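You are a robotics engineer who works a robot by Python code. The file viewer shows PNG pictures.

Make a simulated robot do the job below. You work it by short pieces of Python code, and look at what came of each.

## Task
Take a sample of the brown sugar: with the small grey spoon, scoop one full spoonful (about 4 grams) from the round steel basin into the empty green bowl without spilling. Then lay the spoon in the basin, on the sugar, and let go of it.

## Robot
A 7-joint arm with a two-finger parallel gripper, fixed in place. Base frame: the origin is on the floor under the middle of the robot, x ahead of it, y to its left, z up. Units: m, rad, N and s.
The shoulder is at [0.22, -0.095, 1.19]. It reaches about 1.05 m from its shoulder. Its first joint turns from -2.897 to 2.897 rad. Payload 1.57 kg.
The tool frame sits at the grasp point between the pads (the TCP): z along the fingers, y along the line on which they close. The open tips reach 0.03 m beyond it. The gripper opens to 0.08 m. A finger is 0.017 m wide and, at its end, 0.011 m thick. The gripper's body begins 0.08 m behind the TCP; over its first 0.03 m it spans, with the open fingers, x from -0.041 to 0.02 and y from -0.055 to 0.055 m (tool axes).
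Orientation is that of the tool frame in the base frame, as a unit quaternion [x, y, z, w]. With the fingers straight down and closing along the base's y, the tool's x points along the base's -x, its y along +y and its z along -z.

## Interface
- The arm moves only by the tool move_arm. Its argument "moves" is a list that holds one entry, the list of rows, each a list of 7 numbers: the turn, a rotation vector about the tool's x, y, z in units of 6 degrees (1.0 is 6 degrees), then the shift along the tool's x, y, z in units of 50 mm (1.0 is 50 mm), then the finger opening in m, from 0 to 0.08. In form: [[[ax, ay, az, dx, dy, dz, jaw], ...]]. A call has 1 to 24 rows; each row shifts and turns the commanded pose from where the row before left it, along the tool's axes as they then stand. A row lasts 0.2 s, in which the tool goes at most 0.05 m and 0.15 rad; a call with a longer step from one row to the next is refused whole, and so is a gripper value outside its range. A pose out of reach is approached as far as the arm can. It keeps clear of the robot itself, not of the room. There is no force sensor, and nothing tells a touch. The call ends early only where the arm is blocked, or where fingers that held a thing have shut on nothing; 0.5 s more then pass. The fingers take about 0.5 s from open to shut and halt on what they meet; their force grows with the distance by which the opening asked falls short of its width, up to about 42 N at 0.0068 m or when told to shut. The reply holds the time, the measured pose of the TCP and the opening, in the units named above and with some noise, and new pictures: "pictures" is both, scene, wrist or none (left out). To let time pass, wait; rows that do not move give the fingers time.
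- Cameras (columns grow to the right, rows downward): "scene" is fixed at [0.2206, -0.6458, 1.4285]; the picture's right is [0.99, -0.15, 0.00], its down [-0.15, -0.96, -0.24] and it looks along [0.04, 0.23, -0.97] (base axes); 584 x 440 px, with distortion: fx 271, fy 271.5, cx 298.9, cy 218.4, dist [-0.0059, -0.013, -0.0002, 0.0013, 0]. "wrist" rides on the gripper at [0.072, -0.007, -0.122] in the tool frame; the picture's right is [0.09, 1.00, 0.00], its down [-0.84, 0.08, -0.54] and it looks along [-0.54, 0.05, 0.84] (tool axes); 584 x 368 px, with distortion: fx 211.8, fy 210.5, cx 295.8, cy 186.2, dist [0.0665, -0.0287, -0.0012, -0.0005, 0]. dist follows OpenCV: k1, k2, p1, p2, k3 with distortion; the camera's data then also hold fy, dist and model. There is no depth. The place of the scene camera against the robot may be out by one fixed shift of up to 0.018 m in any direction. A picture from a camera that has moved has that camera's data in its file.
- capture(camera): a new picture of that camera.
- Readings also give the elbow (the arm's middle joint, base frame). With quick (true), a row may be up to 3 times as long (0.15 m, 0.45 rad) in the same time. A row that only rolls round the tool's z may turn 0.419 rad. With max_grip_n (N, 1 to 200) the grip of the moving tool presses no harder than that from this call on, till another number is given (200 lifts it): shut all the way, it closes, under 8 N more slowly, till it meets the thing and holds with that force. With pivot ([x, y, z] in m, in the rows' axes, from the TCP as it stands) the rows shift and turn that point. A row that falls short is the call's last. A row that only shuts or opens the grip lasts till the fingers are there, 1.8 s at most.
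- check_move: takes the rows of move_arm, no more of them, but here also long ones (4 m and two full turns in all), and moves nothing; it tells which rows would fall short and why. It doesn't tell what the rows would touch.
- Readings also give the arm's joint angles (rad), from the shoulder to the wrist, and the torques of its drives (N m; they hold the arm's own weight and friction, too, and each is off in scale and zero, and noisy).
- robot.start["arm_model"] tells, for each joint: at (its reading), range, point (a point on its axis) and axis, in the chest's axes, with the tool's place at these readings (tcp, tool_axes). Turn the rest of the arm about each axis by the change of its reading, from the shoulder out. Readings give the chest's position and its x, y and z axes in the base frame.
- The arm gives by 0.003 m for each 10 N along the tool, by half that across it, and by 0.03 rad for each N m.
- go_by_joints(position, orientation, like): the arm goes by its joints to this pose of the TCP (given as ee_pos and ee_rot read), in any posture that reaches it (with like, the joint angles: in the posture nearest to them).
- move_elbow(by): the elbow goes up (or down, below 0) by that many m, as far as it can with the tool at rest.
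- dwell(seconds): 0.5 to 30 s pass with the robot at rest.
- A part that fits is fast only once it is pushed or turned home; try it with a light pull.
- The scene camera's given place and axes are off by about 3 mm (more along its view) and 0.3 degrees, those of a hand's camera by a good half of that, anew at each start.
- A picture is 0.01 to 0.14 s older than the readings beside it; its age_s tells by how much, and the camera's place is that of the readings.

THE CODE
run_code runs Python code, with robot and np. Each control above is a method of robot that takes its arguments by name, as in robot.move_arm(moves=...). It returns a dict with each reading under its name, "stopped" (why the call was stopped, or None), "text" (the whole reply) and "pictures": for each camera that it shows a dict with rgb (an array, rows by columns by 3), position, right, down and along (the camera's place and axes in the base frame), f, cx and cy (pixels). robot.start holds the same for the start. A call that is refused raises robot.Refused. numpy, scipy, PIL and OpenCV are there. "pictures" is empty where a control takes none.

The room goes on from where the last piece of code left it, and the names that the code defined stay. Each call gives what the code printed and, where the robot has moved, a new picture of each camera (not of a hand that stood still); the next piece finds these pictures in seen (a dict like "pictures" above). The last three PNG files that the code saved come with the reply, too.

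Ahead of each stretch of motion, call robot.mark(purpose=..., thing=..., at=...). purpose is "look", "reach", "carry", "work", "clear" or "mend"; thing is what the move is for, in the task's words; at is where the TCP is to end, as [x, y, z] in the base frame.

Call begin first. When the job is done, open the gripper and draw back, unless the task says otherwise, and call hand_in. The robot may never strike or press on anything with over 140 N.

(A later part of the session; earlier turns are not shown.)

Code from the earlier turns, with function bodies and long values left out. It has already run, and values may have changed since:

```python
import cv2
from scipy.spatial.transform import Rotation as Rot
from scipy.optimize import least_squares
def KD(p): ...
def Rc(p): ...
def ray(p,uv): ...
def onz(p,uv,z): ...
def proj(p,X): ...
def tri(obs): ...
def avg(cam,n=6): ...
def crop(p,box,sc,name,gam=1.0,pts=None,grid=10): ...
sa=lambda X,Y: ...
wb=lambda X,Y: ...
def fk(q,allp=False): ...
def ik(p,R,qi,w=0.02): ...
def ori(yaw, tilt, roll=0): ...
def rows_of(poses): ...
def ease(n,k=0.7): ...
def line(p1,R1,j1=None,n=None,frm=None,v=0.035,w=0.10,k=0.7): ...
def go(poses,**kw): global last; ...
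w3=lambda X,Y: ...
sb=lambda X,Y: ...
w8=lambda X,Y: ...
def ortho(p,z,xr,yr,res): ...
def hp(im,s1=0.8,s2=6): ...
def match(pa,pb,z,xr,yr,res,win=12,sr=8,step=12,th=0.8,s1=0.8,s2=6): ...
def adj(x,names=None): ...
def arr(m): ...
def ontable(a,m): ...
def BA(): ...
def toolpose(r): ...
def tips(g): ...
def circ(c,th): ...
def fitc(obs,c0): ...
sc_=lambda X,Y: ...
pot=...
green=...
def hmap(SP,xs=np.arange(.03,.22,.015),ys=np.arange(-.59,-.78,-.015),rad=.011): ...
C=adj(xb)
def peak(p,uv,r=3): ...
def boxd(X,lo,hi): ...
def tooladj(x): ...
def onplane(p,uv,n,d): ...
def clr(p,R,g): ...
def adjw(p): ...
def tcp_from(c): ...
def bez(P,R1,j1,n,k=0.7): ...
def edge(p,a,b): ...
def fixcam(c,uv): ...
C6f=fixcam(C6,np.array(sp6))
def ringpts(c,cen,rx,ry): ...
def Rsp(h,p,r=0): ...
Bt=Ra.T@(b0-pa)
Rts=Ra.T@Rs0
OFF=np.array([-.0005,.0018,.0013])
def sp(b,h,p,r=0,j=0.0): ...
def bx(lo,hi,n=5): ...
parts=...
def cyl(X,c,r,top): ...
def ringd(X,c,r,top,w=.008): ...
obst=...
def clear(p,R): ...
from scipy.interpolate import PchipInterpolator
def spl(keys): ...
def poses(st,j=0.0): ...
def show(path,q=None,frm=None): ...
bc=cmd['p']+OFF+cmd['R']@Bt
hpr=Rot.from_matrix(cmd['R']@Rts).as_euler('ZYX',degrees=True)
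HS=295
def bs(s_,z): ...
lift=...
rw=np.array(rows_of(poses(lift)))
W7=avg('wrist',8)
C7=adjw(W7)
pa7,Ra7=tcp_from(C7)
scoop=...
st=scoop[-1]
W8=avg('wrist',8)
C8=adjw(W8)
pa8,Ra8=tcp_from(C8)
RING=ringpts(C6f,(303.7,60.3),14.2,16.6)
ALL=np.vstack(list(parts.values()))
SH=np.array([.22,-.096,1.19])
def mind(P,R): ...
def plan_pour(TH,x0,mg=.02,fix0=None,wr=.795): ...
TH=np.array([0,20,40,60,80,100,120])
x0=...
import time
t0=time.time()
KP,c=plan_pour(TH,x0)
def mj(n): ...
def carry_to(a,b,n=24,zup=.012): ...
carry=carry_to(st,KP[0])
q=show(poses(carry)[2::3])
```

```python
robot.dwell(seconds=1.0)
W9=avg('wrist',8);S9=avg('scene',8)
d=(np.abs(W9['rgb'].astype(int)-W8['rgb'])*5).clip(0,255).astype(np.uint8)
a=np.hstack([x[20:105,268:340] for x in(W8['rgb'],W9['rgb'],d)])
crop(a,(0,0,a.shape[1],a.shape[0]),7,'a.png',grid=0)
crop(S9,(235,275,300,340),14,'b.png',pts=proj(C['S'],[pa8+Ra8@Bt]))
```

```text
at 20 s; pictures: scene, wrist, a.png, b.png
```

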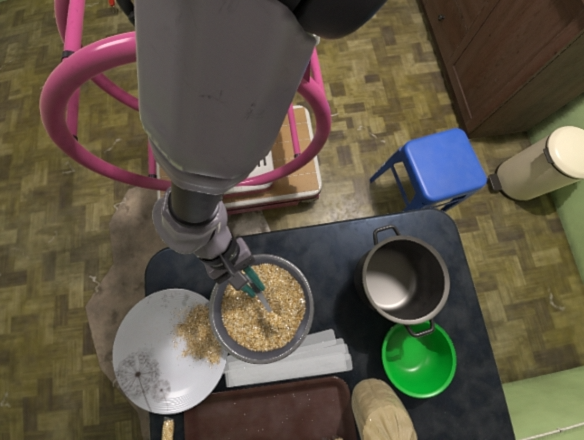

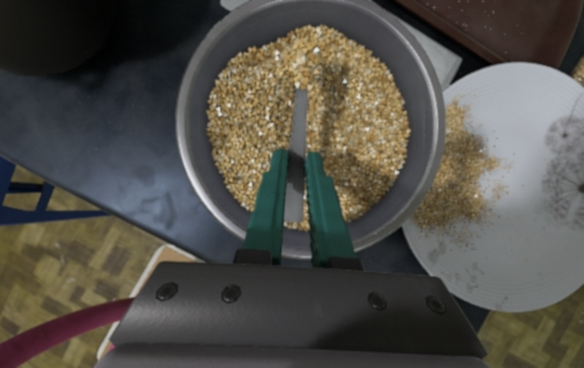

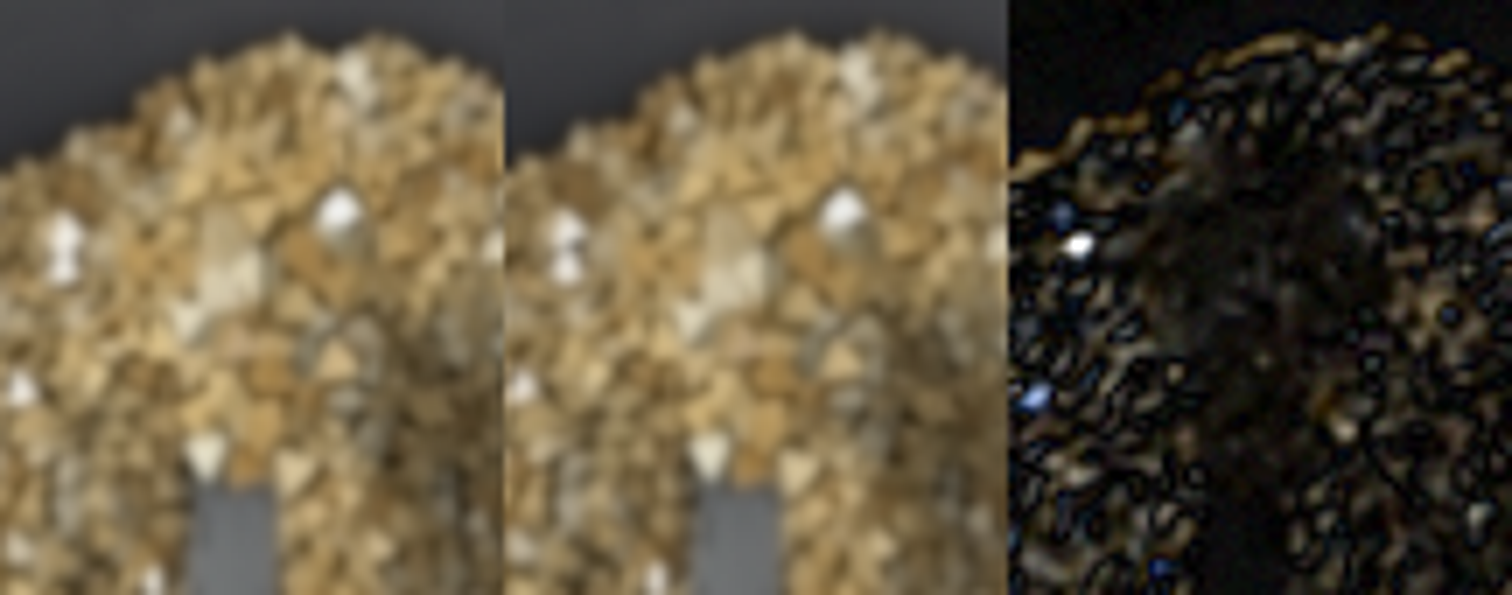

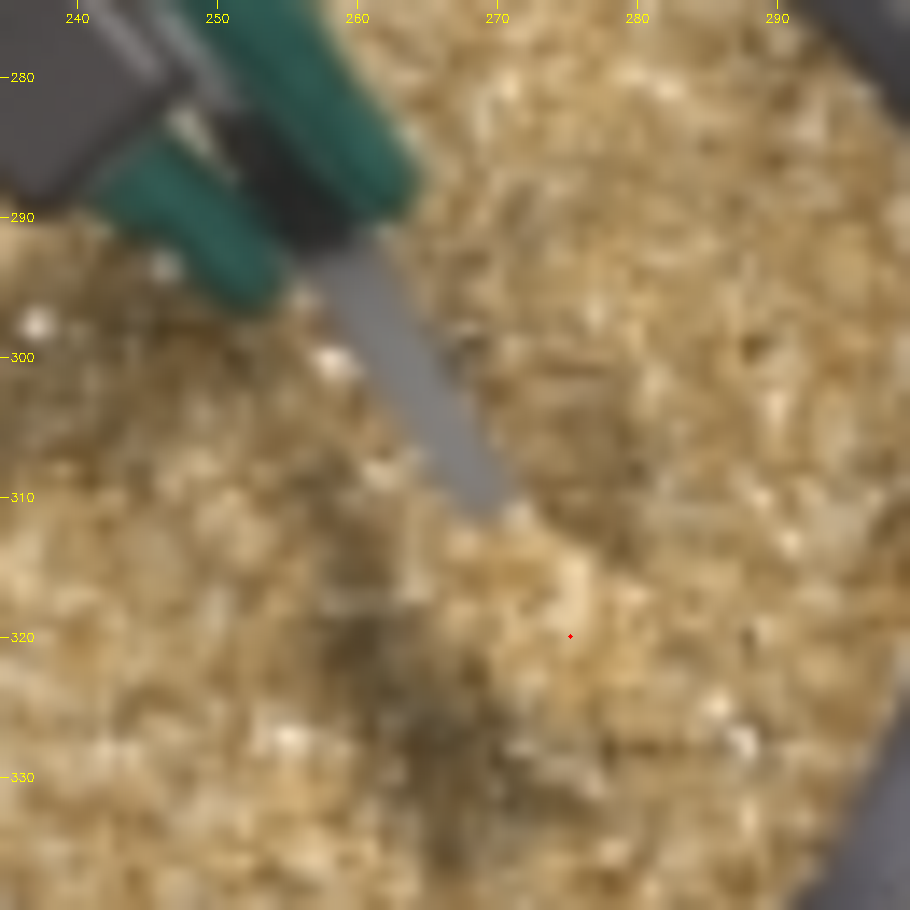

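```python
tgt=np.array([.438,-.851,.817,325,0,0.])
carry=carry_to(st,tgt,zup=.016)
print([clear(*p[:2])[0] for p in poses(carry)[1::2]])
robot.mark(purpose='carry',thing='spoonful of brown sugar to the green bowl',at=[float(v) for v in poses(carry)[-1][0]])
r=go(poses(carry));st=carry[-1]
W10=avg('wrist',8);C10=adjw(W10);S10=avg('scene',8)
pa,Ra=tcp_from(C10);print('bowl',pa+Ra@Bt,st)
t36=np.radians(np.arange(0,360,10))
crop(W10,(0,0,584,368),3,'a.png',0.7,grid=20,pts=np.vstack([proj(C10,circ(green,t36)),proj(C10,circ(pot,np.radians(np.arange(200,300,10))))]))
crop(W10,(270,25,340,100),14,'b.png',0.9,grid=10,pts=RING[::2])
crop(S10,(270,260,470,440),7,'c.png',0.8)
```

```text
[(0.03, 'spoon', 'basin'), (0.035, 'spoon', 'basin'), (0.025, 'sbowl', 'basin'), (0.027, 'sbowl', 'basin'), (0.037, 'fing', 'basin'), (0.04, 'fing', 'basin'), (0.033, 'sbowl', 'green'), (0.023, 'sbowl', 'green'), (0.021, 'sbowl', 'green'), (0.024, 'spoon', 'green'), (0.022, 'fing', 'green'), (0.021, 'fing', 'green')]
stopped None t 24.7 pos [0.3632, -0.7999, 0.8445] err mm [-1.1816  0.8793  2.9266] rot err [-0.1247  0.1648 -0.2548] gap 0.0136
q [1.232, 1.152, -0.408, 1.517, -1.328, -0.834, -1.895] tau [-0.01, -35.75, -4.1, -5.33, 0.24, -0.21, 0.01] elbow [0.3424, -0.4891, 1.333]
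bowl [ 0.4373 -0.852   0.8182] [  0.438  -0.851   0.817 325.      0.      0.   ]
at 25 s; pictures: scene, wrist, a.png, b.png, c.png
```

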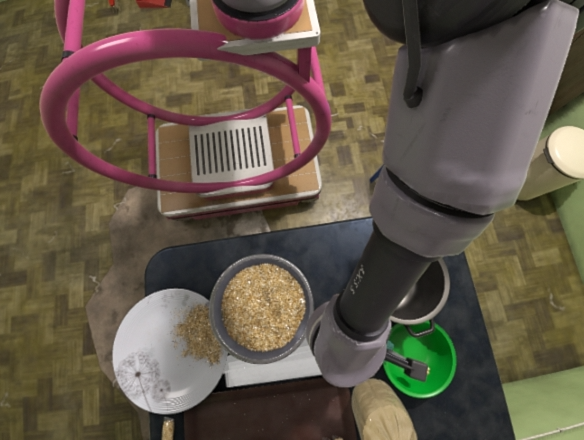

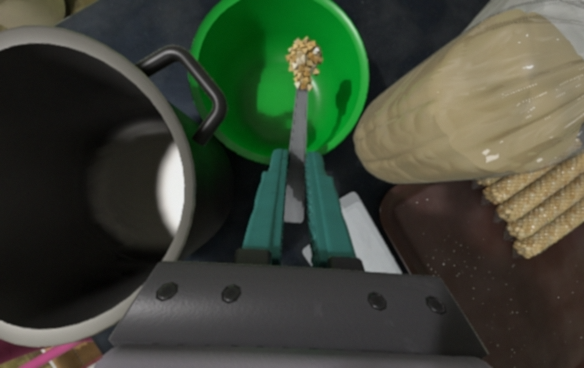

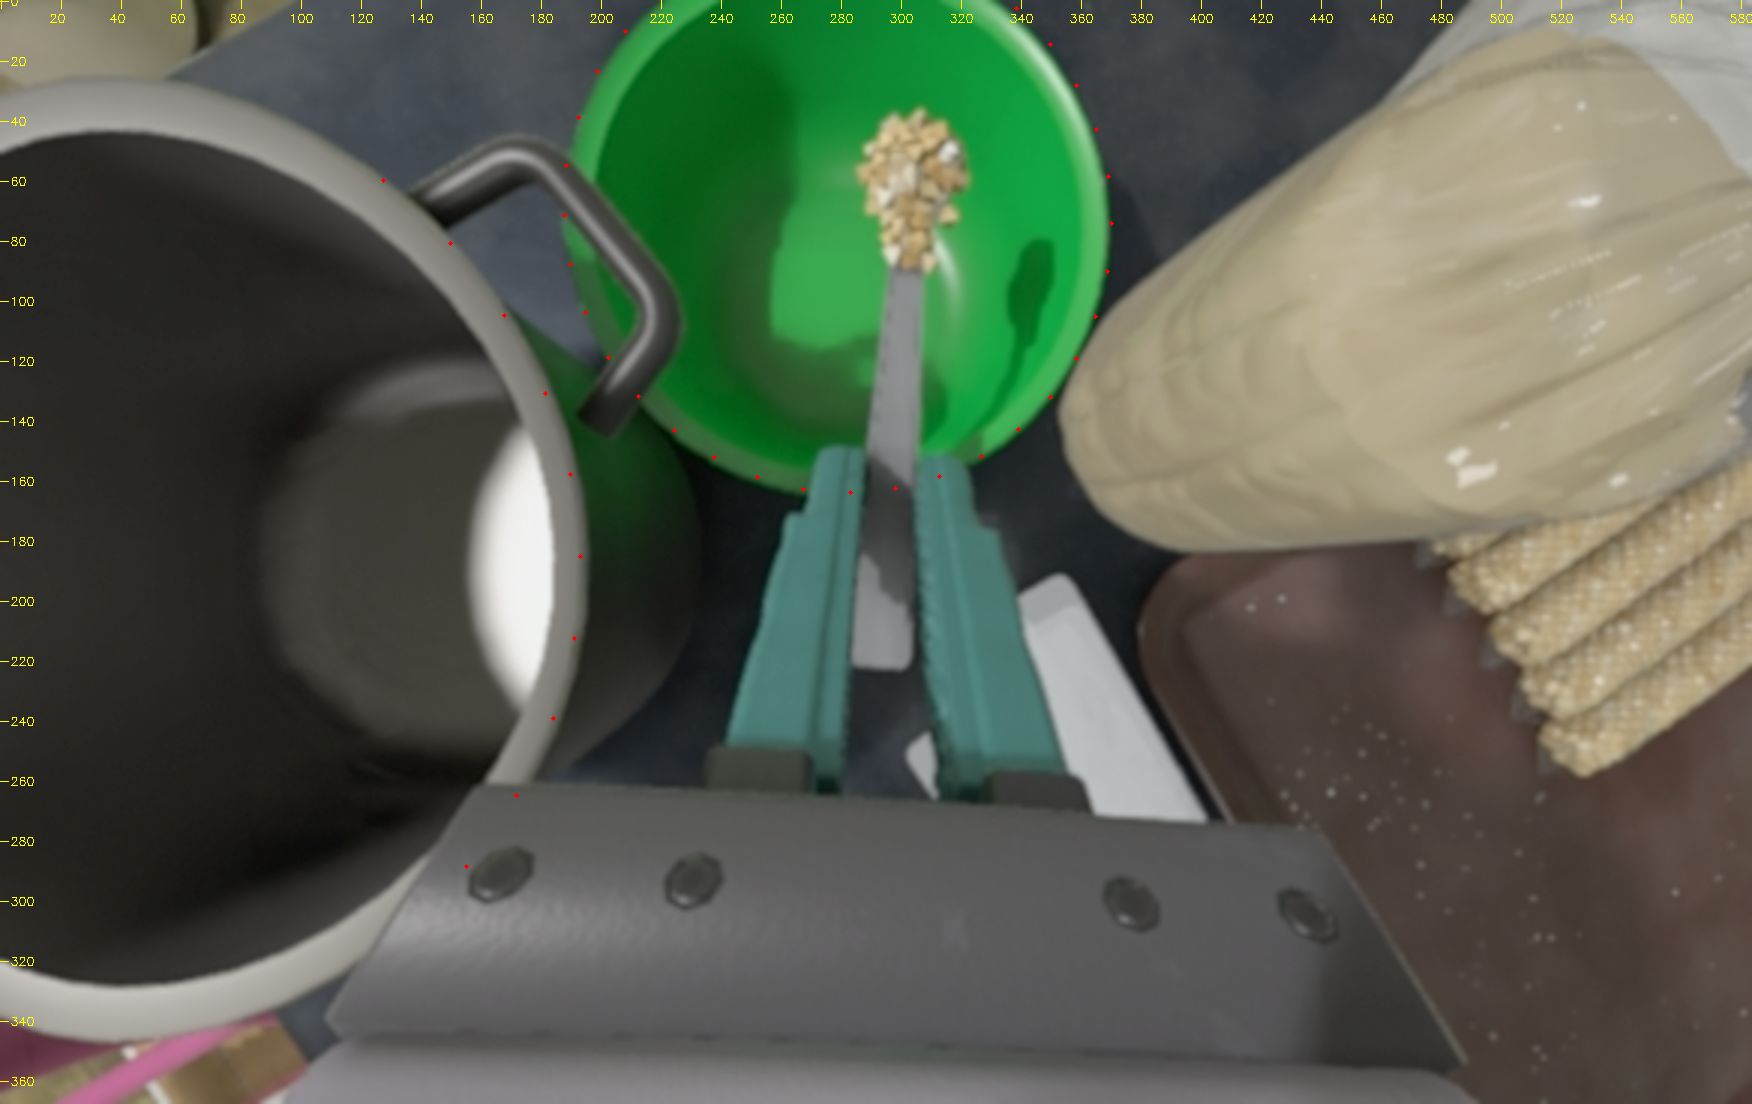

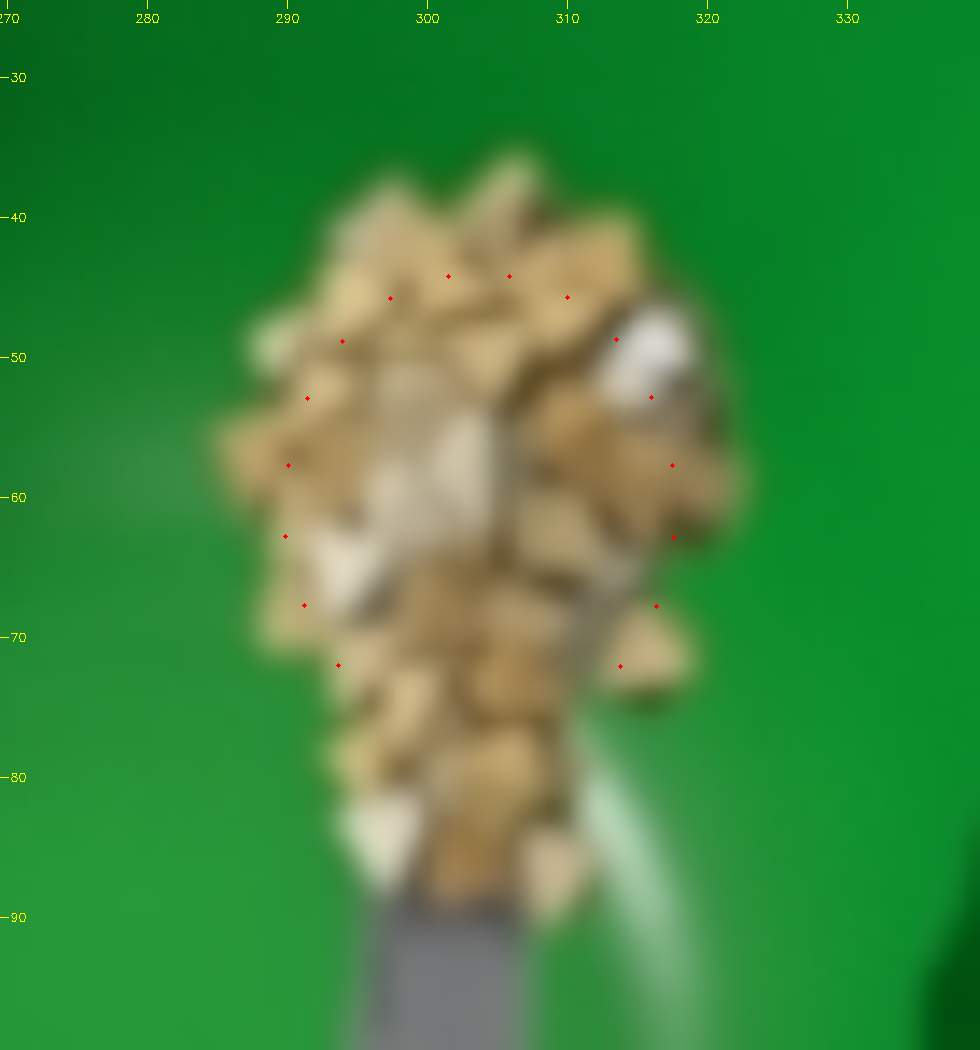

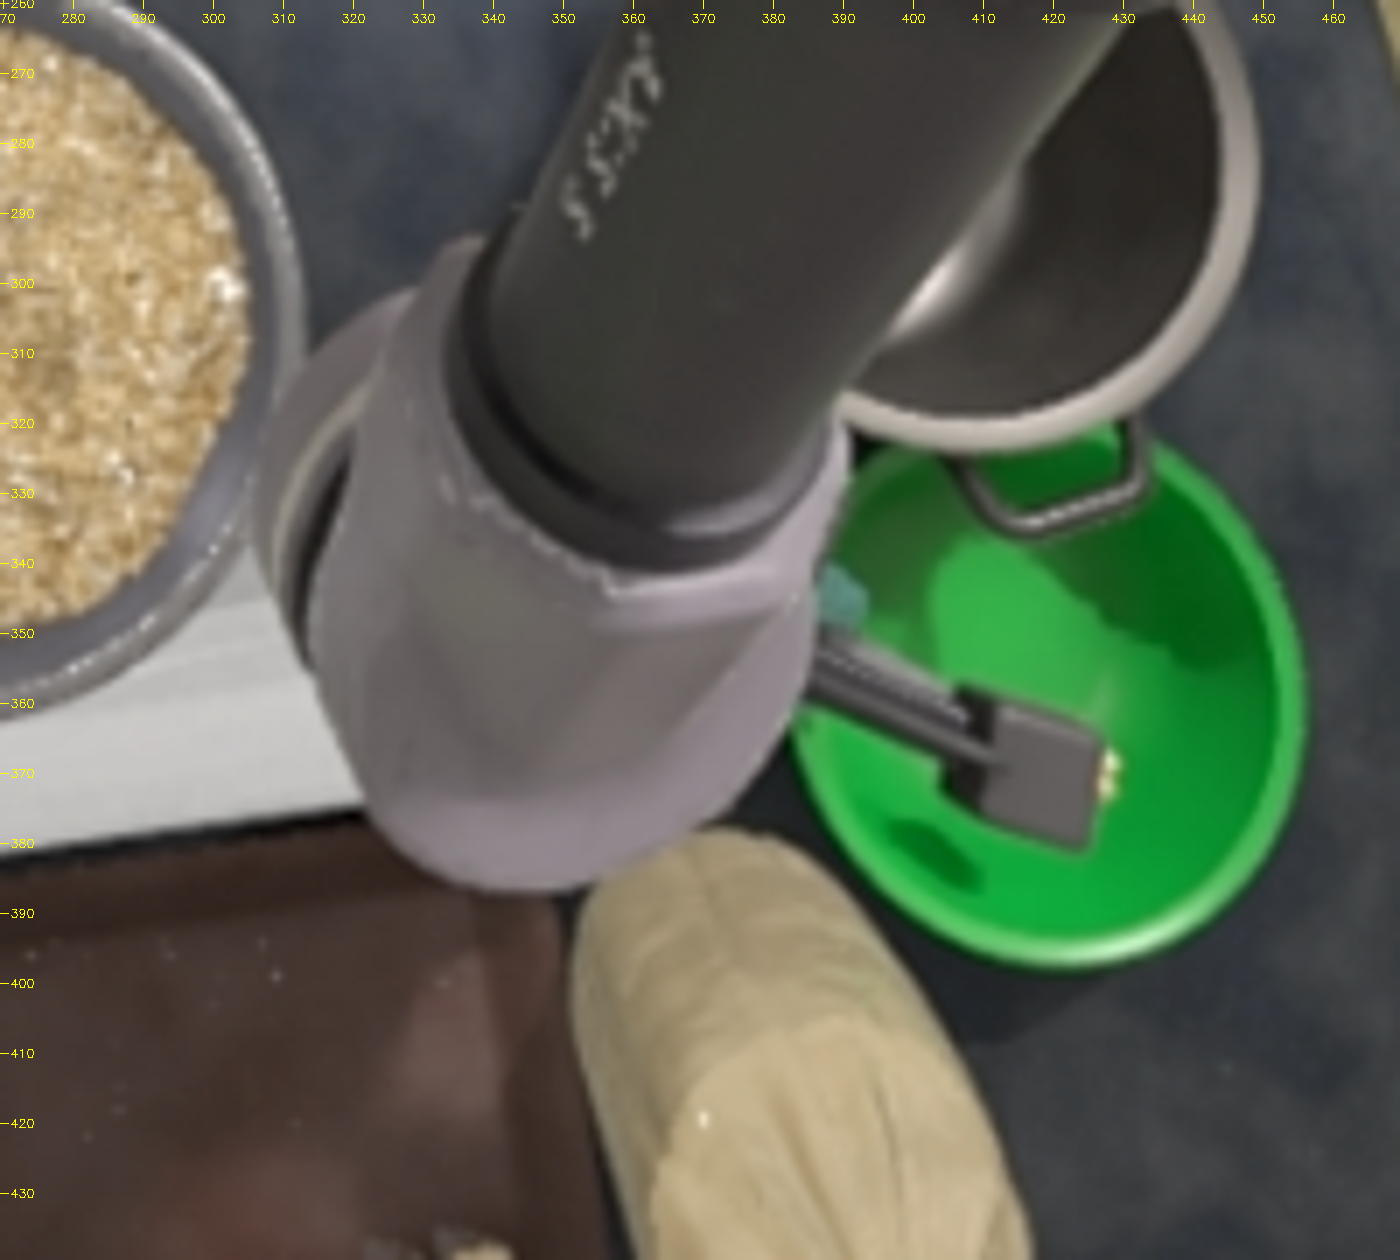

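```python
from scipy.spatial import cKDTree
def occ(c,poly,X):
    Xc=(X-c['position'])@Rc(c);n=Xc[:,:2]/np.maximum(Xc[:,2:],1e-6);vis=(Xc[:,2]>0)&((n**2).sum(1)<3)
    uv=proj(c,X);h,w=c['rgb'].shape[:2];vis&=(uv[:,0]>=0)&(uv[:,0]<w-1)&(uv[:,1]>=0)&(uv[:,1]<h-1)
    m=np.zeros((h,w),np.uint8)
    for pl in poly:cv2.fillPoly(m,[np.round(pl).astype(np.int32)],1)
    o=np.ones(len(X),bool);ii=np.round(uv[vis]).astype(int);o[vis]=m[ii[:,1],ii[:,0]]>0;return o
G=np.stack(np.meshgrid(np.arange(.24,.46,.004),np.arange(-1.06,-.84,.004),np.arange(.72,1.0,.004)),-1).reshape(-1,3)
pS=[[sb(*a) for a in[(490,880),(415,600),(415,500),(450,425),(560,383),(660,400),(760,500),(880,700),(945,880)]]]
pW=[[w3(*a) for a in[(1058,410),(1110,310),(1380,100),(1470,0),(1752,0),(1752,470),(1560,535),(1180,553),(1100,505)]]]
p1=[[w3(*a) for a in[(0,548),(45,580),(72,640),(55,700),(0,735)]]];p0=[[wb(*a) for a in[(0,0),(60,30),(120,170),(122,250),(100,600),(0,600)]]]
o=occ(C['S'],pS,G)&occ(C10,pW,G)&occ(C['1'],p1,G)&occ(C['0'],p0,G)
H=G[o]
for z in np.arange(.72,1.0,.02):
    m=abs(H[:,2]-z)<.002;print('%.2f'%z,[round(float(H[m&(abs(H[:,0]-x)<.002),1].max()),3) if (m&(abs(H[:,0]-x)<.002)).any() else None for x in np.arange(.26,.45,.02)])
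print('shoulder',tri([(C['S'],sb(700,600)),(C10,w3(1310,270))]))
print('pot handle',tri([(C['S'],sa(445,843)),(C10,w3(660,315))]),tri([(C['S'],sa(555,808)),(C10,w3(520,155))]))
for P,R,_ in poses(KP):print('cam',P+R@np.array([.075,-.007,-.135]),'wrist',P-.225*R[:,2],R[:,2])
```

```text
0.72 [-1.004, -1.004, -0.92, -0.896, -0.892, -0.892, -0.908, -0.956, None, None]
0.74 [-0.992, -0.996, -0.9, -0.892, -0.884, -0.884, -0.9, -0.964, None, None]
0.76 [-0.984, -0.984, -0.904, -0.884, -0.876, -0.88, -0.896, -0.976, None, -1.04]
0.78 [-0.976, -0.976, -0.904, -0.876, -0.868, -0.872, -0.896, -0.988, -1.044, -1.004]
0.80 [-0.988, -0.964, -0.904, -0.872, -0.86, -0.868, -0.892, -0.992, -1.008, -0.992]
0.82 [-1.008, -0.956, -0.908, -0.868, -0.856, -0.868, -0.896, -0.98, -0.98, -0.98]
0.84 [-0.972, -0.96, -0.908, -0.868, -0.848, -0.864, -0.9, -0.972, -0.968, -0.972]
0.86 [-0.94, -0.952, -0.908, -0.872, -0.844, -0.864, -0.908, -0.956, -0.96, -0.964]
0.88 [-0.924, -0.924, -0.928, -0.872, -0.84, -0.864, -0.916, -0.944, -0.948, -0.952]
0.90 [-0.912, -0.884, -0.896, -0.872, -0.84, -0.868, -0.932, -0.936, -0.94, -0.944]
0.92 [-0.904, -0.852, -0.86, -0.872, -0.84, -0.872, -0.924, -0.924, -0.928, -0.932]
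0.94 [-0.892, -0.84, -0.84, -0.84, -0.844, -0.876, -0.912, -0.916, -0.92, -0.924]
0.96 [-0.884, -0.84, -0.84, -0.84, -0.84, -0.896, -0.904, -0.908, -0.908, -0.912]
0.98 [-0.872, -0.84, -0.84, -0.84, -0.84, -0.888, -0.892, -0.896, -0.9, -0.904]
1.00 [None, None, None, None, None, None, None, None, None, None]
shoulder (array([ 0.3589, -0.8996,  0.8448]), [array([5.4, 2.6]), array([-3.6, 17.3])])
pot handle (array([ 0.4315, -0.7824,  0.8379]), [array([-0.1, -0. ]), array([-0.1, -0.4])]) (array([ 0.468 , -0.7757,  0.845 ]), [array([-0.1, -0. ]), array([-0. , -0.3])])
cam [ 0.361  -0.786   0.9934] wrist [ 0.2671 -0.7255  1.0296] [ 0.4282 -0.3171 -0.8462]
cam [ 0.3393 -0.8366  0.9955] wrist [ 0.2475 -0.778   1.0393] [ 0.513  -0.0945 -0.8532]
cam [ 0.3116 -0.879   0.9792] wrist [ 0.2217 -0.8226  1.0293] [ 0.6254  0.09   -0.7751]
cam [ 0.2827 -0.9017  0.9479] wrist [ 0.1965 -0.8454  1.0042] [ 0.7524  0.1861 -0.6319]
cam [ 0.2561 -0.9041  0.9036] wrist [ 0.1725 -0.8496  0.9653] [ 0.877   0.1926 -0.4402]
cam [ 0.2372 -0.8883  0.8504] wrist [ 0.1521 -0.8385  0.9139] [ 0.9699  0.1207 -0.2113]
cam [ 0.2338 -0.8568  0.7956] wrist [ 0.143  -0.8132  0.8558] [ 0.9996 -0.0164  0.0244]
at 25 s; pictures: none, as the robot has not moved
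```

```python
obst['knot']=lambda X:cyl(X,(.345,-.938),.045,.99)
obst['bag']=lambda X:cyl(X,(.345,-.938),.056,.88)
gg=np.random.RandomState(0).randn(150,3);parts['wball']=.075*gg/np.linalg.norm(gg,axis=1)[:,None]+[0,0,-.225]
ALL=np.vstack(list(parts.values()))
TH=np.array([0,15,30,45,60,75,90,105,120])
x0=PchipInterpolator([0,20,40,60,80,100,120],KP)(TH)
KP2,c=plan_pour(TH,x0,mg=.02,fix0=st,wr=.79);print(c);print(KP2)
fp=PchipInterpolator(TH,KP2)
pour=[fp(118*t) for t in ease(24,0.45)]
show(poses(pour))
print(robot.check_move(moves=[rows_of(poses(pour))])['text'])
```

```text
44.987478513975994
[[  0.438   -0.851    0.817  325.       0.       0.    ]
 [  0.4353  -0.8478   0.8153 319.9137   1.33    14.9396]
 [  0.4314  -0.8456   0.8146 315.3372   3.7583  29.7666]
 [  0.4269  -0.8444   0.8134 311.4819   6.9178  44.5663]
 [  0.4245  -0.8439   0.8111 308.4347  12.2104  59.2865]
 [  0.4261  -0.8445   0.8082 307.4114  21.0261  74.0236]
 [  0.4293  -0.8442   0.8068 306.9618  31.7444  90.125 ]
 [  0.4325  -0.8435   0.8078 311.4792  43.0798 110.9133]
 [  0.4366  -0.8426   0.8104 326.505   51.5573 140.7731]]
tip [ 0.3716 -0.802   0.8128] step 0.001 0.054 [ 1.25  1.17 -0.4   1.48 -1.37 -0.87 -1.79] 0.000 [(0.021, 'fing', 'green'), (0.022, 'fing', 'poth')]
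tip [ 0.3721 -0.7997  0.8128] step 0.001 0.063 [ 1.26  1.18 -0.4   1.45 -1.41 -0.92 -1.7 ] 0.000 [(0.021, 'fing', 'poth'), (0.022, 'fing', 'green')]
tip [ 0.3727 -0.7972  0.8129] step 0.001 0.071 [ 1.28  1.19 -0.39  1.42 -1.44 -0.97 -1.59] 0.000 [(0.021, 'fing', 'poth'), (0.021, 'spoon', 'green')]
tip [ 0.3733 -0.7947  0.8133] step 0.001 0.078 [ 1.31  1.2  -0.37  1.39 -1.47 -1.03 -1.48] 0.000 [(0.021, 'fing', 'poth'), (0.021, 'spoon', 'green')]
tip [ 0.3738 -0.792   0.814 ] step 0.001 0.086 [ 1.33  1.22 -0.36  1.35 -1.5  -1.09 -1.37] 0.000 [(0.02, 'spoon', 'green'), (0.021, 'fing', 'green')]
tip [ 0.3743 -0.7894  0.8151] step 0.001 0.092 [ 1.36  1.23 -0.34  1.31 -1.52 -1.16 -1.25] 0.000 [(0.02, 'spoon', 'green'), (0.021, 'fing', 'green')]
tip [ 0.3746 -0.7869  0.8164] step 0.001 0.098 [ 1.4   1.25 -0.31  1.27 -1.53 -1.23 -1.13] 0.000 [(0.02, 'cam', 'knot'), (0.02, 'spoon', 'green')]
tip [ 0.3748 -0.7847  0.8177] step 0.002 0.103 [ 1.43  1.28 -0.28  1.22 -1.54 -1.3  -1.01] 0.000 [(0.018, 'cam', 'knot'), (0.02, 'fing', 'green')]
tip [ 0.3748 -0.7827  0.8191] step 0.002 0.108 [ 1.47  1.31 -0.25  1.17 -1.54 -1.38 -0.89] 0.000 [(0.019, 'cam', 'knot'), (0.02, 'fing', 'green')]
tip [ 0.3753 -0.781   0.8209] step 0.001 0.112 [ 1.51  1.34 -0.21  1.12 -1.54 -1.45 -0.77] 0.000 [(0.02, 'cam', 'knot'), (0.02, 'fing', 'green')]
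tip [ 0.376  -0.7796  0.8232] step 0.001 0.116 [ 1.55  1.37 -0.17  1.06 -1.53 -1.52 -0.64] 0.000 [(0.019, 'cam', 'knot'), (0.02, 'fing', 'green')]
tip [ 0.3771 -0.7788  0.8259] step 0.001 0.119 [ 1.58  1.4  -0.12  1.01 -1.52 -1.59 -0.5 ] 0.000 [(0.02, 'cam', 'knot'), (0.02, 'fing', 'green')]
tip [ 0.3788 -0.7791  0.8294] step 0.002 0.120 [ 1.61  1.44 -0.08  0.94 -1.51 -1.66 -0.34] 0.000 [(0.02, 'fing', 'green'), (0.02, 'spoon', 'pot')]
tip [ 0.3811 -0.7803  0.8336] step 0.003 0.125 [ 1.64  1.48 -0.04  0.87 -1.51 -1.73 -0.18] 0.000 [(0.02, 'spoon', 'pot'), (0.022, 'cam', 'knot')]
tip [ 0.3836 -0.7817  0.8384] step 0.003 0.127 [ 1.66  1.52  0.    0.82 -1.49 -1.78 -0.02] 0.000 [(0.02, 'cam', 'bag'), (0.02, 'spoon', 'pot')]
tip [ 0.3867 -0.7835  0.8435] step 0.004 0.129 [ 1.68  1.54  0.04  0.79 -1.48 -1.82  0.12] 0.000 [(0.018, 'cam', 'bag'), (0.021, 'spoon', 'pot')]
tip [ 0.39   -0.7856  0.8487] step 0.004 0.131 [ 1.69  1.56  0.08  0.78 -1.46 -1.83  0.25] 0.000 [(0.02, 'spoon', 'pot'), (0.022, 'spoon', 'poth')]
tip [ 0.3927 -0.7884  0.854 ] step 0.004 0.131 [ 1.71  1.57  0.11  0.78 -1.43 -1.84  0.36] 0.000 [(0.02, 'spoon', 'poth'), (0.022, 'spoon', 'pot')]
tip [ 0.3946 -0.7921  0.8591] step 0.004 0.124 [ 1.72  1.58  0.14  0.77 -1.42 -1.85  0.48] 0.000 [(0.02, 'spoon', 'poth'), (0.025, 'fing', 'pot')]
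tip [ 0.3961 -0.7959  0.8636] step 0.004 0.118 [ 1.74  1.59  0.17  0.77 -1.4  -1.85  0.58] 0.000 [(0.02, 'spoon', 'poth'), (0.025, 'fing', 'poth')]
tip [ 0.3971 -0.7996  0.8671] step 0.003 0.111 [ 1.75  1.6   0.19  0.78 -1.38 -1.84  0.66] 0.000 [(0.02, 'spoon', 'poth'), (0.023, 'fing', 'poth')]
tip [ 0.3974 -0.8036  0.8702] step 0.003 0.101 [ 1.76  1.61  0.22  0.78 -1.36 -1.84  0.74] 0.000 [(0.021, 'spoon', 'poth'), (0.023, 'fing', 'poth')]
tip [ 0.3975 -0.8076  0.8729] step 0.003 0.090 [ 1.77  1.63  0.24  0.77 -1.35 -1.84  0.82] 0.000 [(0.022, 'fing', 'poth'), (0.023, 'spoon', 'poth')]
tip [ 0.3975 -0.8112  0.875 ] step 0.003 0.079 [ 1.77  1.63  0.25  0.77 -1.34 -1.83  0.89] 0.000 [(0.022, 'fing', 'poth'), (0.022, 'wball', 'basin')]
every row is in reach
at 25 s; pictures: scene, wrist
```

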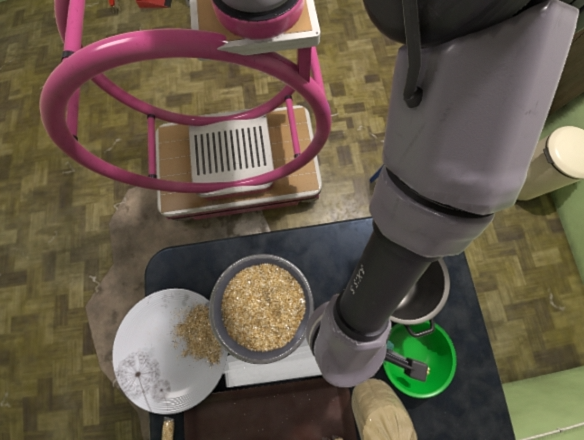

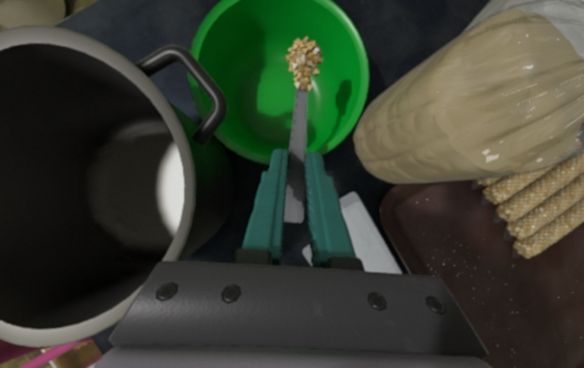

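```python
def plan_pour2(TH,x0,fix0,mg=.018,wr=.795):
    def f(x):
        K=np.vstack([fix0,x.reshape(-1,6)]);rs=[];Rs=[];Ps=[]
        for a,t in zip(K,TH):
            P,R,_=sp(a[:3],*a[3:]);Rs.append(R);Ps.append(a[:3]);n=(R@Rts)[2,2]
            if t>0:rs+=[(np.degrees(np.arccos(np.clip(n,-1,1)))-t),*(np.maximum(mg-mind(P,R),0)*2000),max(np.linalg.norm(P-.225*R[:,2]-SH)-wr,0)*1500,*((a[:2]-green[:2]-[.004,0])*(200 if t<100 else 120)),(a[2]-.785)*70]
        w=np.array([Rot.from_matrix(a.T@b).as_rotvec() for a,b in zip(Rs,Rs[1:])]);d=np.diff(Ps,axis=0)
        return np.r_[rs,w.ravel()*7,np.diff(w,axis=0).ravel()*20,d.ravel()*100,np.diff(d,axis=0).ravel()*300]
    r=least_squares(f,x0[1:].ravel(),x_scale=np.tile([.01,.01,.01,10,10,10],len(TH)-1),max_nfev=120);return np.vstack([fix0,r.x.reshape(-1,6)]),r.cost
KP3,c=plan_pour2(TH,KP2,st);print(c);print(KP3)
fp=PchipInterpolator(TH,KP3)
pour=[fp(118*t) for t in ease(24,0.45)]
show(poses(pour))
print(robot.check_move(moves=[rows_of(poses(pour))])['text'])
```

```text
96.19231246815866
[[  0.438   -0.851    0.817  325.       0.       0.    ]
 [  0.4402  -0.8461   0.817  322.0666   0.4615  14.9945]
 [  0.4386  -0.8436   0.8179 318.596    1.5027  29.9275]
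 [  0.4346  -0.8435   0.8186 314.3207   3.2671  44.8074]
 [  0.433   -0.8444   0.8169 310.7707   7.6924  59.7962]
 [  0.4338  -0.845    0.8134 309.0745  15.8456  74.6673]
 [  0.4359  -0.8447   0.8103 308.5354  27.5296  90.3845]
 [  0.4366  -0.8441   0.809  312.1981  40.5095 110.3199]
 [  0.4395  -0.8429   0.8088 326.5699  51.0388 139.4397]]
tip [ 0.3724 -0.8021  0.813 ] step 0.001 0.052 [ 1.25  1.17 -0.4   1.47 -1.38 -0.88 -1.8 ] 0.000 [(0.021, 'fing', 'green'), (0.021, 'fing', 'poth')]
tip [ 0.3737 -0.7999  0.8132] step 0.001 0.060 [ 1.27  1.18 -0.39  1.44 -1.41 -0.93 -1.7 ] 0.000 [(0.02, 'fing', 'poth'), (0.021, 'fing', 'green')]
tip [ 0.375  -0.7976  0.8134] step 0.001 0.068 [ 1.29  1.19 -0.38  1.41 -1.45 -0.99 -1.6 ] 0.000 [(0.019, 'fing', 'poth'), (0.021, 'fing', 'green')]
tip [ 0.3762 -0.7952  0.8137] step 0.001 0.076 [ 1.31  1.21 -0.37  1.37 -1.48 -1.05 -1.5 ] 0.000 [(0.018, 'fing', 'poth'), (0.02, 'fing', 'green')]
tip [ 0.3772 -0.7928  0.8142] step 0.001 0.083 [ 1.34  1.23 -0.35  1.33 -1.5  -1.12 -1.39] 0.000 [(0.018, 'fing', 'poth'), (0.019, 'fing', 'green')]
tip [ 0.3779 -0.7903  0.8152] step 0.001 0.090 [ 1.38  1.25 -0.32  1.28 -1.52 -1.19 -1.28] 0.000 [(0.018, 'fing', 'green'), (0.018, 'fing', 'poth')]
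tip [ 0.3785 -0.7881  0.8164] step 0.001 0.096 [ 1.41  1.27 -0.3   1.23 -1.53 -1.27 -1.17] 0.000 [(0.018, 'fing', 'green'), (0.018, 'fing', 'poth')]
tip [ 0.379  -0.7863  0.8177] step 0.001 0.102 [ 1.45  1.3  -0.26  1.18 -1.53 -1.34 -1.05] 0.000 [(0.015, 'cam', 'knot'), (0.018, 'fing', 'green')]
tip [ 0.3791 -0.7843  0.8193] step 0.002 0.107 [ 1.49  1.33 -0.22  1.14 -1.53 -1.41 -0.94] 0.000 [(0.016, 'cam', 'knot'), (0.018, 'fing', 'green')]
tip [ 0.3798 -0.7825  0.821 ] step 0.001 0.111 [ 1.53  1.36 -0.18  1.08 -1.52 -1.49 -0.82] 0.000 [(0.018, 'cam', 'knot'), (0.018, 'fing', 'green')]
tip [ 0.381  -0.7813  0.823 ] step 0.000 0.116 [ 1.57  1.39 -0.14  1.03 -1.51 -1.56 -0.69] 0.000 [(0.018, 'fing', 'green'), (0.018, 'spoon', 'poth')]
tip [ 0.3823 -0.7806  0.8255] step 0.000 0.119 [ 1.6   1.43 -0.09  0.97 -1.51 -1.63 -0.55] 0.000 [(0.018, 'cam', 'knot'), (0.018, 'fing', 'green')]
tip [ 0.384  -0.7804  0.8285] step 0.001 0.120 [ 1.63  1.47 -0.05  0.9  -1.5  -1.7  -0.4 ] 0.000 [(0.018, 'cam', 'knot'), (0.018, 'spoon', 'pot')]
tip [ 0.3859 -0.7808  0.8321] step 0.002 0.124 [ 1.65  1.51 -0.    0.84 -1.49 -1.76 -0.24] 0.000 [(0.018, 'spoon', 'pot'), (0.018, 'spoon', 'poth')]
tip [ 0.3879 -0.7817  0.8365] step 0.002 0.127 [ 1.68  1.55  0.04  0.79 -1.47 -1.81 -0.08] 0.000 [(0.016, 'cam', 'bag'), (0.018, 'spoon', 'pot')]
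tip [ 0.3905 -0.783   0.8415] step 0.004 0.130 [ 1.69  1.58  0.08  0.75 -1.46 -1.85  0.07] 0.000 [(0.014, 'cam', 'bag'), (0.019, 'spoon', 'pot')]
tip [ 0.3933 -0.785   0.8469] step 0.004 0.133 [ 1.7   1.59  0.11  0.73 -1.45 -1.87  0.21] 0.000 [(0.018, 'cam', 'bag'), (0.018, 'spoon', 'pot')]
tip [ 0.3953 -0.7877  0.8523] step 0.004 0.133 [ 1.72  1.61  0.14  0.73 -1.43 -1.88  0.34] 0.000 [(0.018, 'spoon', 'poth'), (0.019, 'spoon', 'pot')]
tip [ 0.3967 -0.7913  0.8575] step 0.004 0.128 [ 1.73  1.62  0.17  0.72 -1.41 -1.88  0.47] 0.000 [(0.018, 'spoon', 'poth'), (0.022, 'fing', 'poth')]
tip [ 0.3979 -0.7951  0.862 ] step 0.004 0.123 [ 1.74  1.62  0.19  0.72 -1.4  -1.88  0.57] 0.000 [(0.018, 'spoon', 'poth'), (0.022, 'fing', 'poth')]
tip [ 0.3988 -0.7988  0.8657] step 0.003 0.115 [ 1.75  1.63  0.21  0.74 -1.38 -1.87  0.65] 0.000 [(0.018, 'spoon', 'poth'), (0.021, 'fing', 'poth')]
tip [ 0.3992 -0.803   0.8687] step 0.003 0.105 [ 1.76  1.64  0.23  0.74 -1.36 -1.87  0.75] 0.000 [(0.019, 'spoon', 'poth'), (0.021, 'fing', 'poth')]
tip [ 0.3994 -0.8072  0.8712] step 0.003 0.093 [ 1.76  1.65  0.25  0.73 -1.35 -1.86  0.83] 0.000 [(0.02, 'fing', 'poth'), (0.022, 'spoon', 'poth')]
tip [ 0.3997 -0.811   0.8731] step 0.003 0.082 [ 1.77  1.66  0.26  0.73 -1.35 -1.86  0.91] 0.000 [(0.02, 'fing', 'poth'), (0.021, 'wball', 'basin')]
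every row is in reach
at 25 s; pictures: scene, wrist
```

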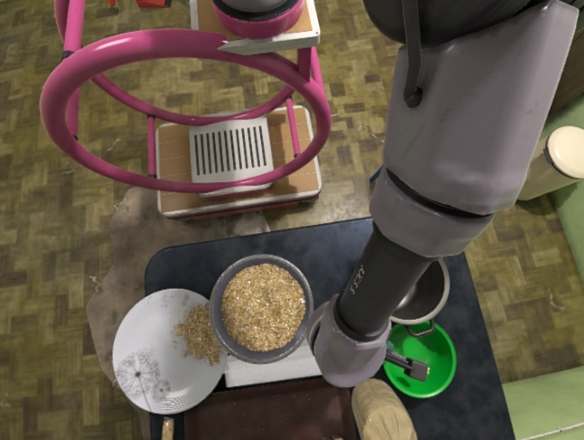

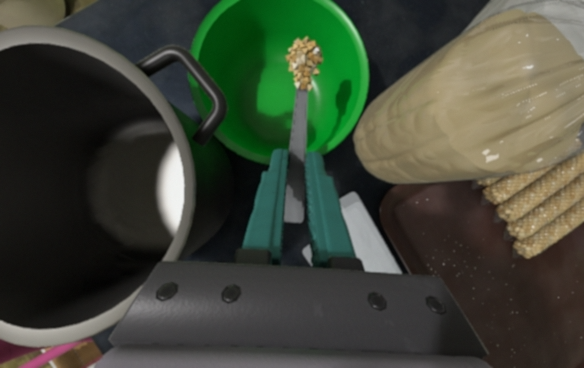

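```python
pour1=[fp(70*t) for t in ease(18,0.4)]
robot.mark(purpose='work',thing='tip the brown sugar into the green bowl',at=[float(v) for v in poses(pour)[-1][0]])
r=go(poses(pour1));st=pour1[-1]
W11=avg('wrist',6);C11=adjw(W11);S11=avg('scene',6)
pa,Ra=tcp_from(C11);print('bowl',pa+Ra@Bt,st)
crop(W11,(0,0,584,368),3,'a.png',0.7,grid=20)
crop(S11,(230,260,470,440),6,'c.png',0.8)
```

```text
stopped None t 28.9 pos [0.3582, -0.7946, 0.8438] err mm [-2.1618  0.879   1.6602] rot err [-0.0561  0.1461 -0.1944] gap 0.0136
q [1.651, 1.484, -0.017, 0.892, -1.487, -1.735, -0.295] tau [0.58, -39.23, 0.77, -7.58, 0.67, -0.43, -0.05] elbow [0.1813, -0.5282, 1.1894]
bowl [ 0.432  -0.8457  0.8154] [  0.4334  -0.8449   0.8146 309.4654  12.7339  69.6537]
at 29 s; pictures: scene, wrist, a.png, c.png
```

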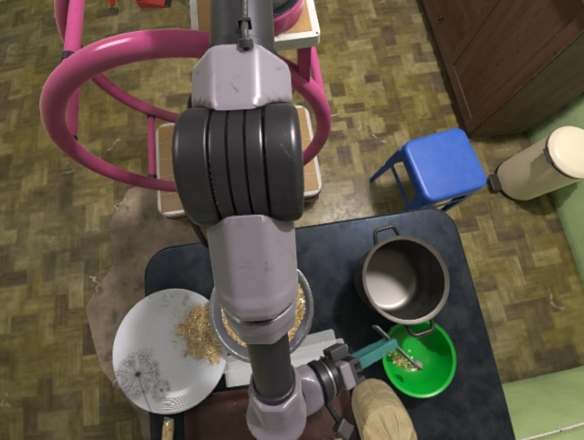

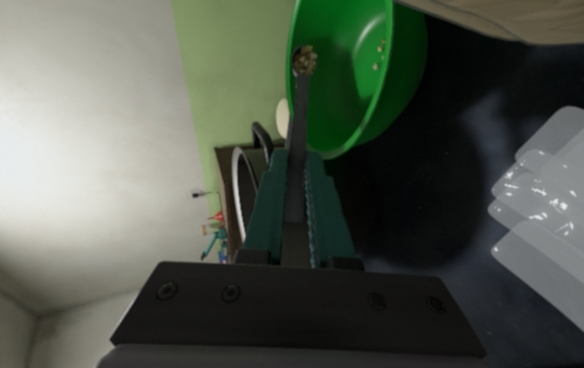

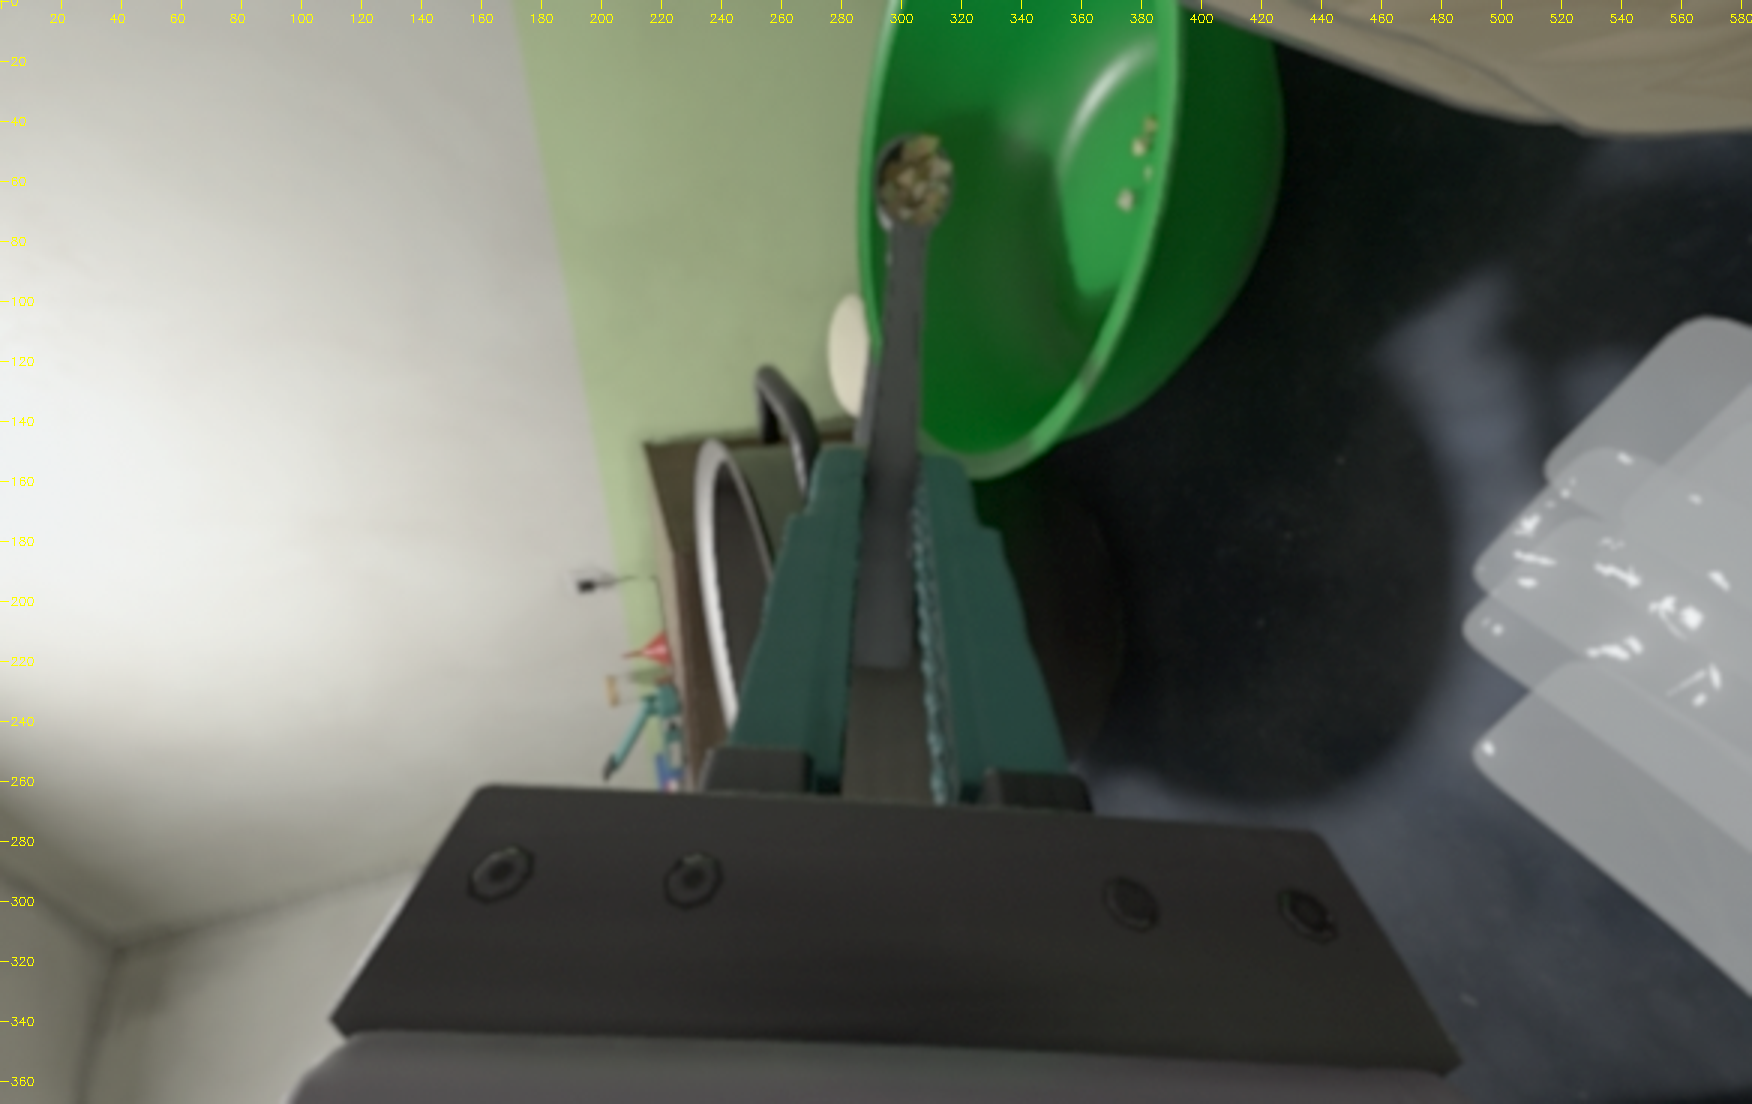

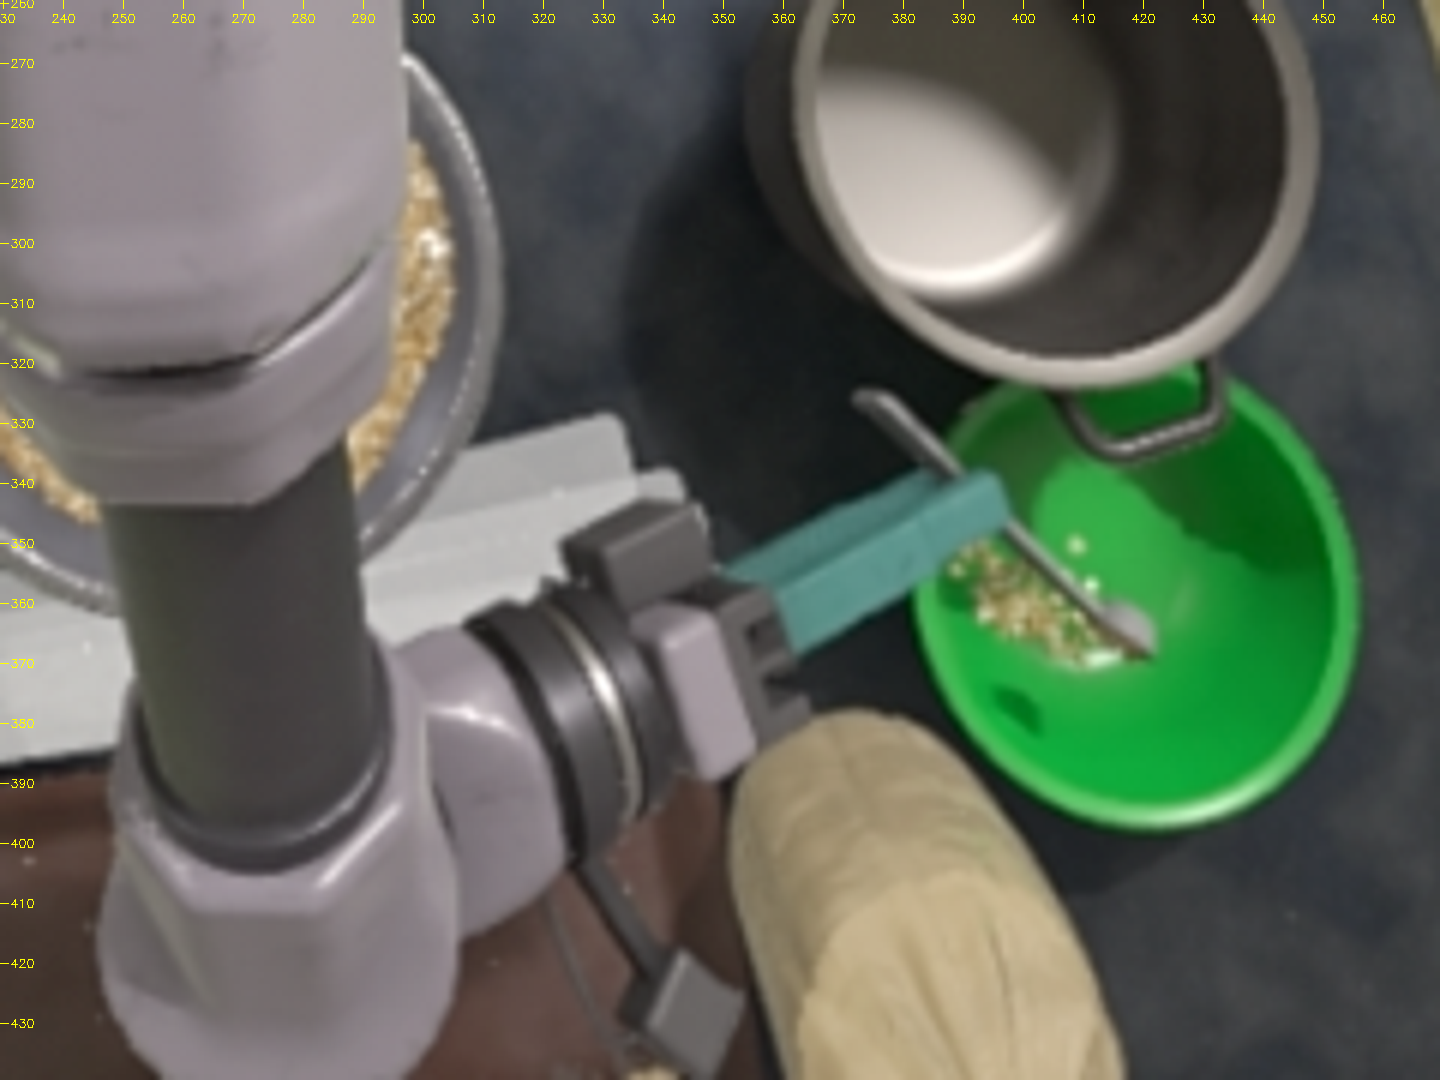

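```python
pour2=[fp(70+50*t) for t in ease(14,0.5)]
r=go(poses(pour2));st=pour2[-1]
robot.dwell(seconds=0.5)
W12=avg('wrist',6);C12=adjw(W12);S12=avg('scene',6)
pa,Ra=tcp_from(C12);print('bowl',pa+Ra@Bt,st)
crop(W12,(240,0,400,130),9,'a.png',0.6,grid=20)
crop(S12,(230,260,470,440),6,'c.png',0.8)
```

```text
stopped None t 32.7 pos [0.3692, -0.8184, 0.8661] err mm [-1.2459  0.6005  0.4902] rot err [ 0.053   0.1497 -0.0042] gap 0.0136
q [1.772, 1.637, 0.251, 0.761, -1.319, -1.854, 0.939] tau [-0.03, -38.46, 2.85, -6.87, 0.61, -0.43, -0.14] elbow [0.1429, -0.5186, 1.1192]
bowl [ 0.4386 -0.8424  0.8084] [  0.4395  -0.8429   0.8088 326.5699  51.0388 139.4397]
at 33 s; pictures: scene, wrist, a.png, c.png
```

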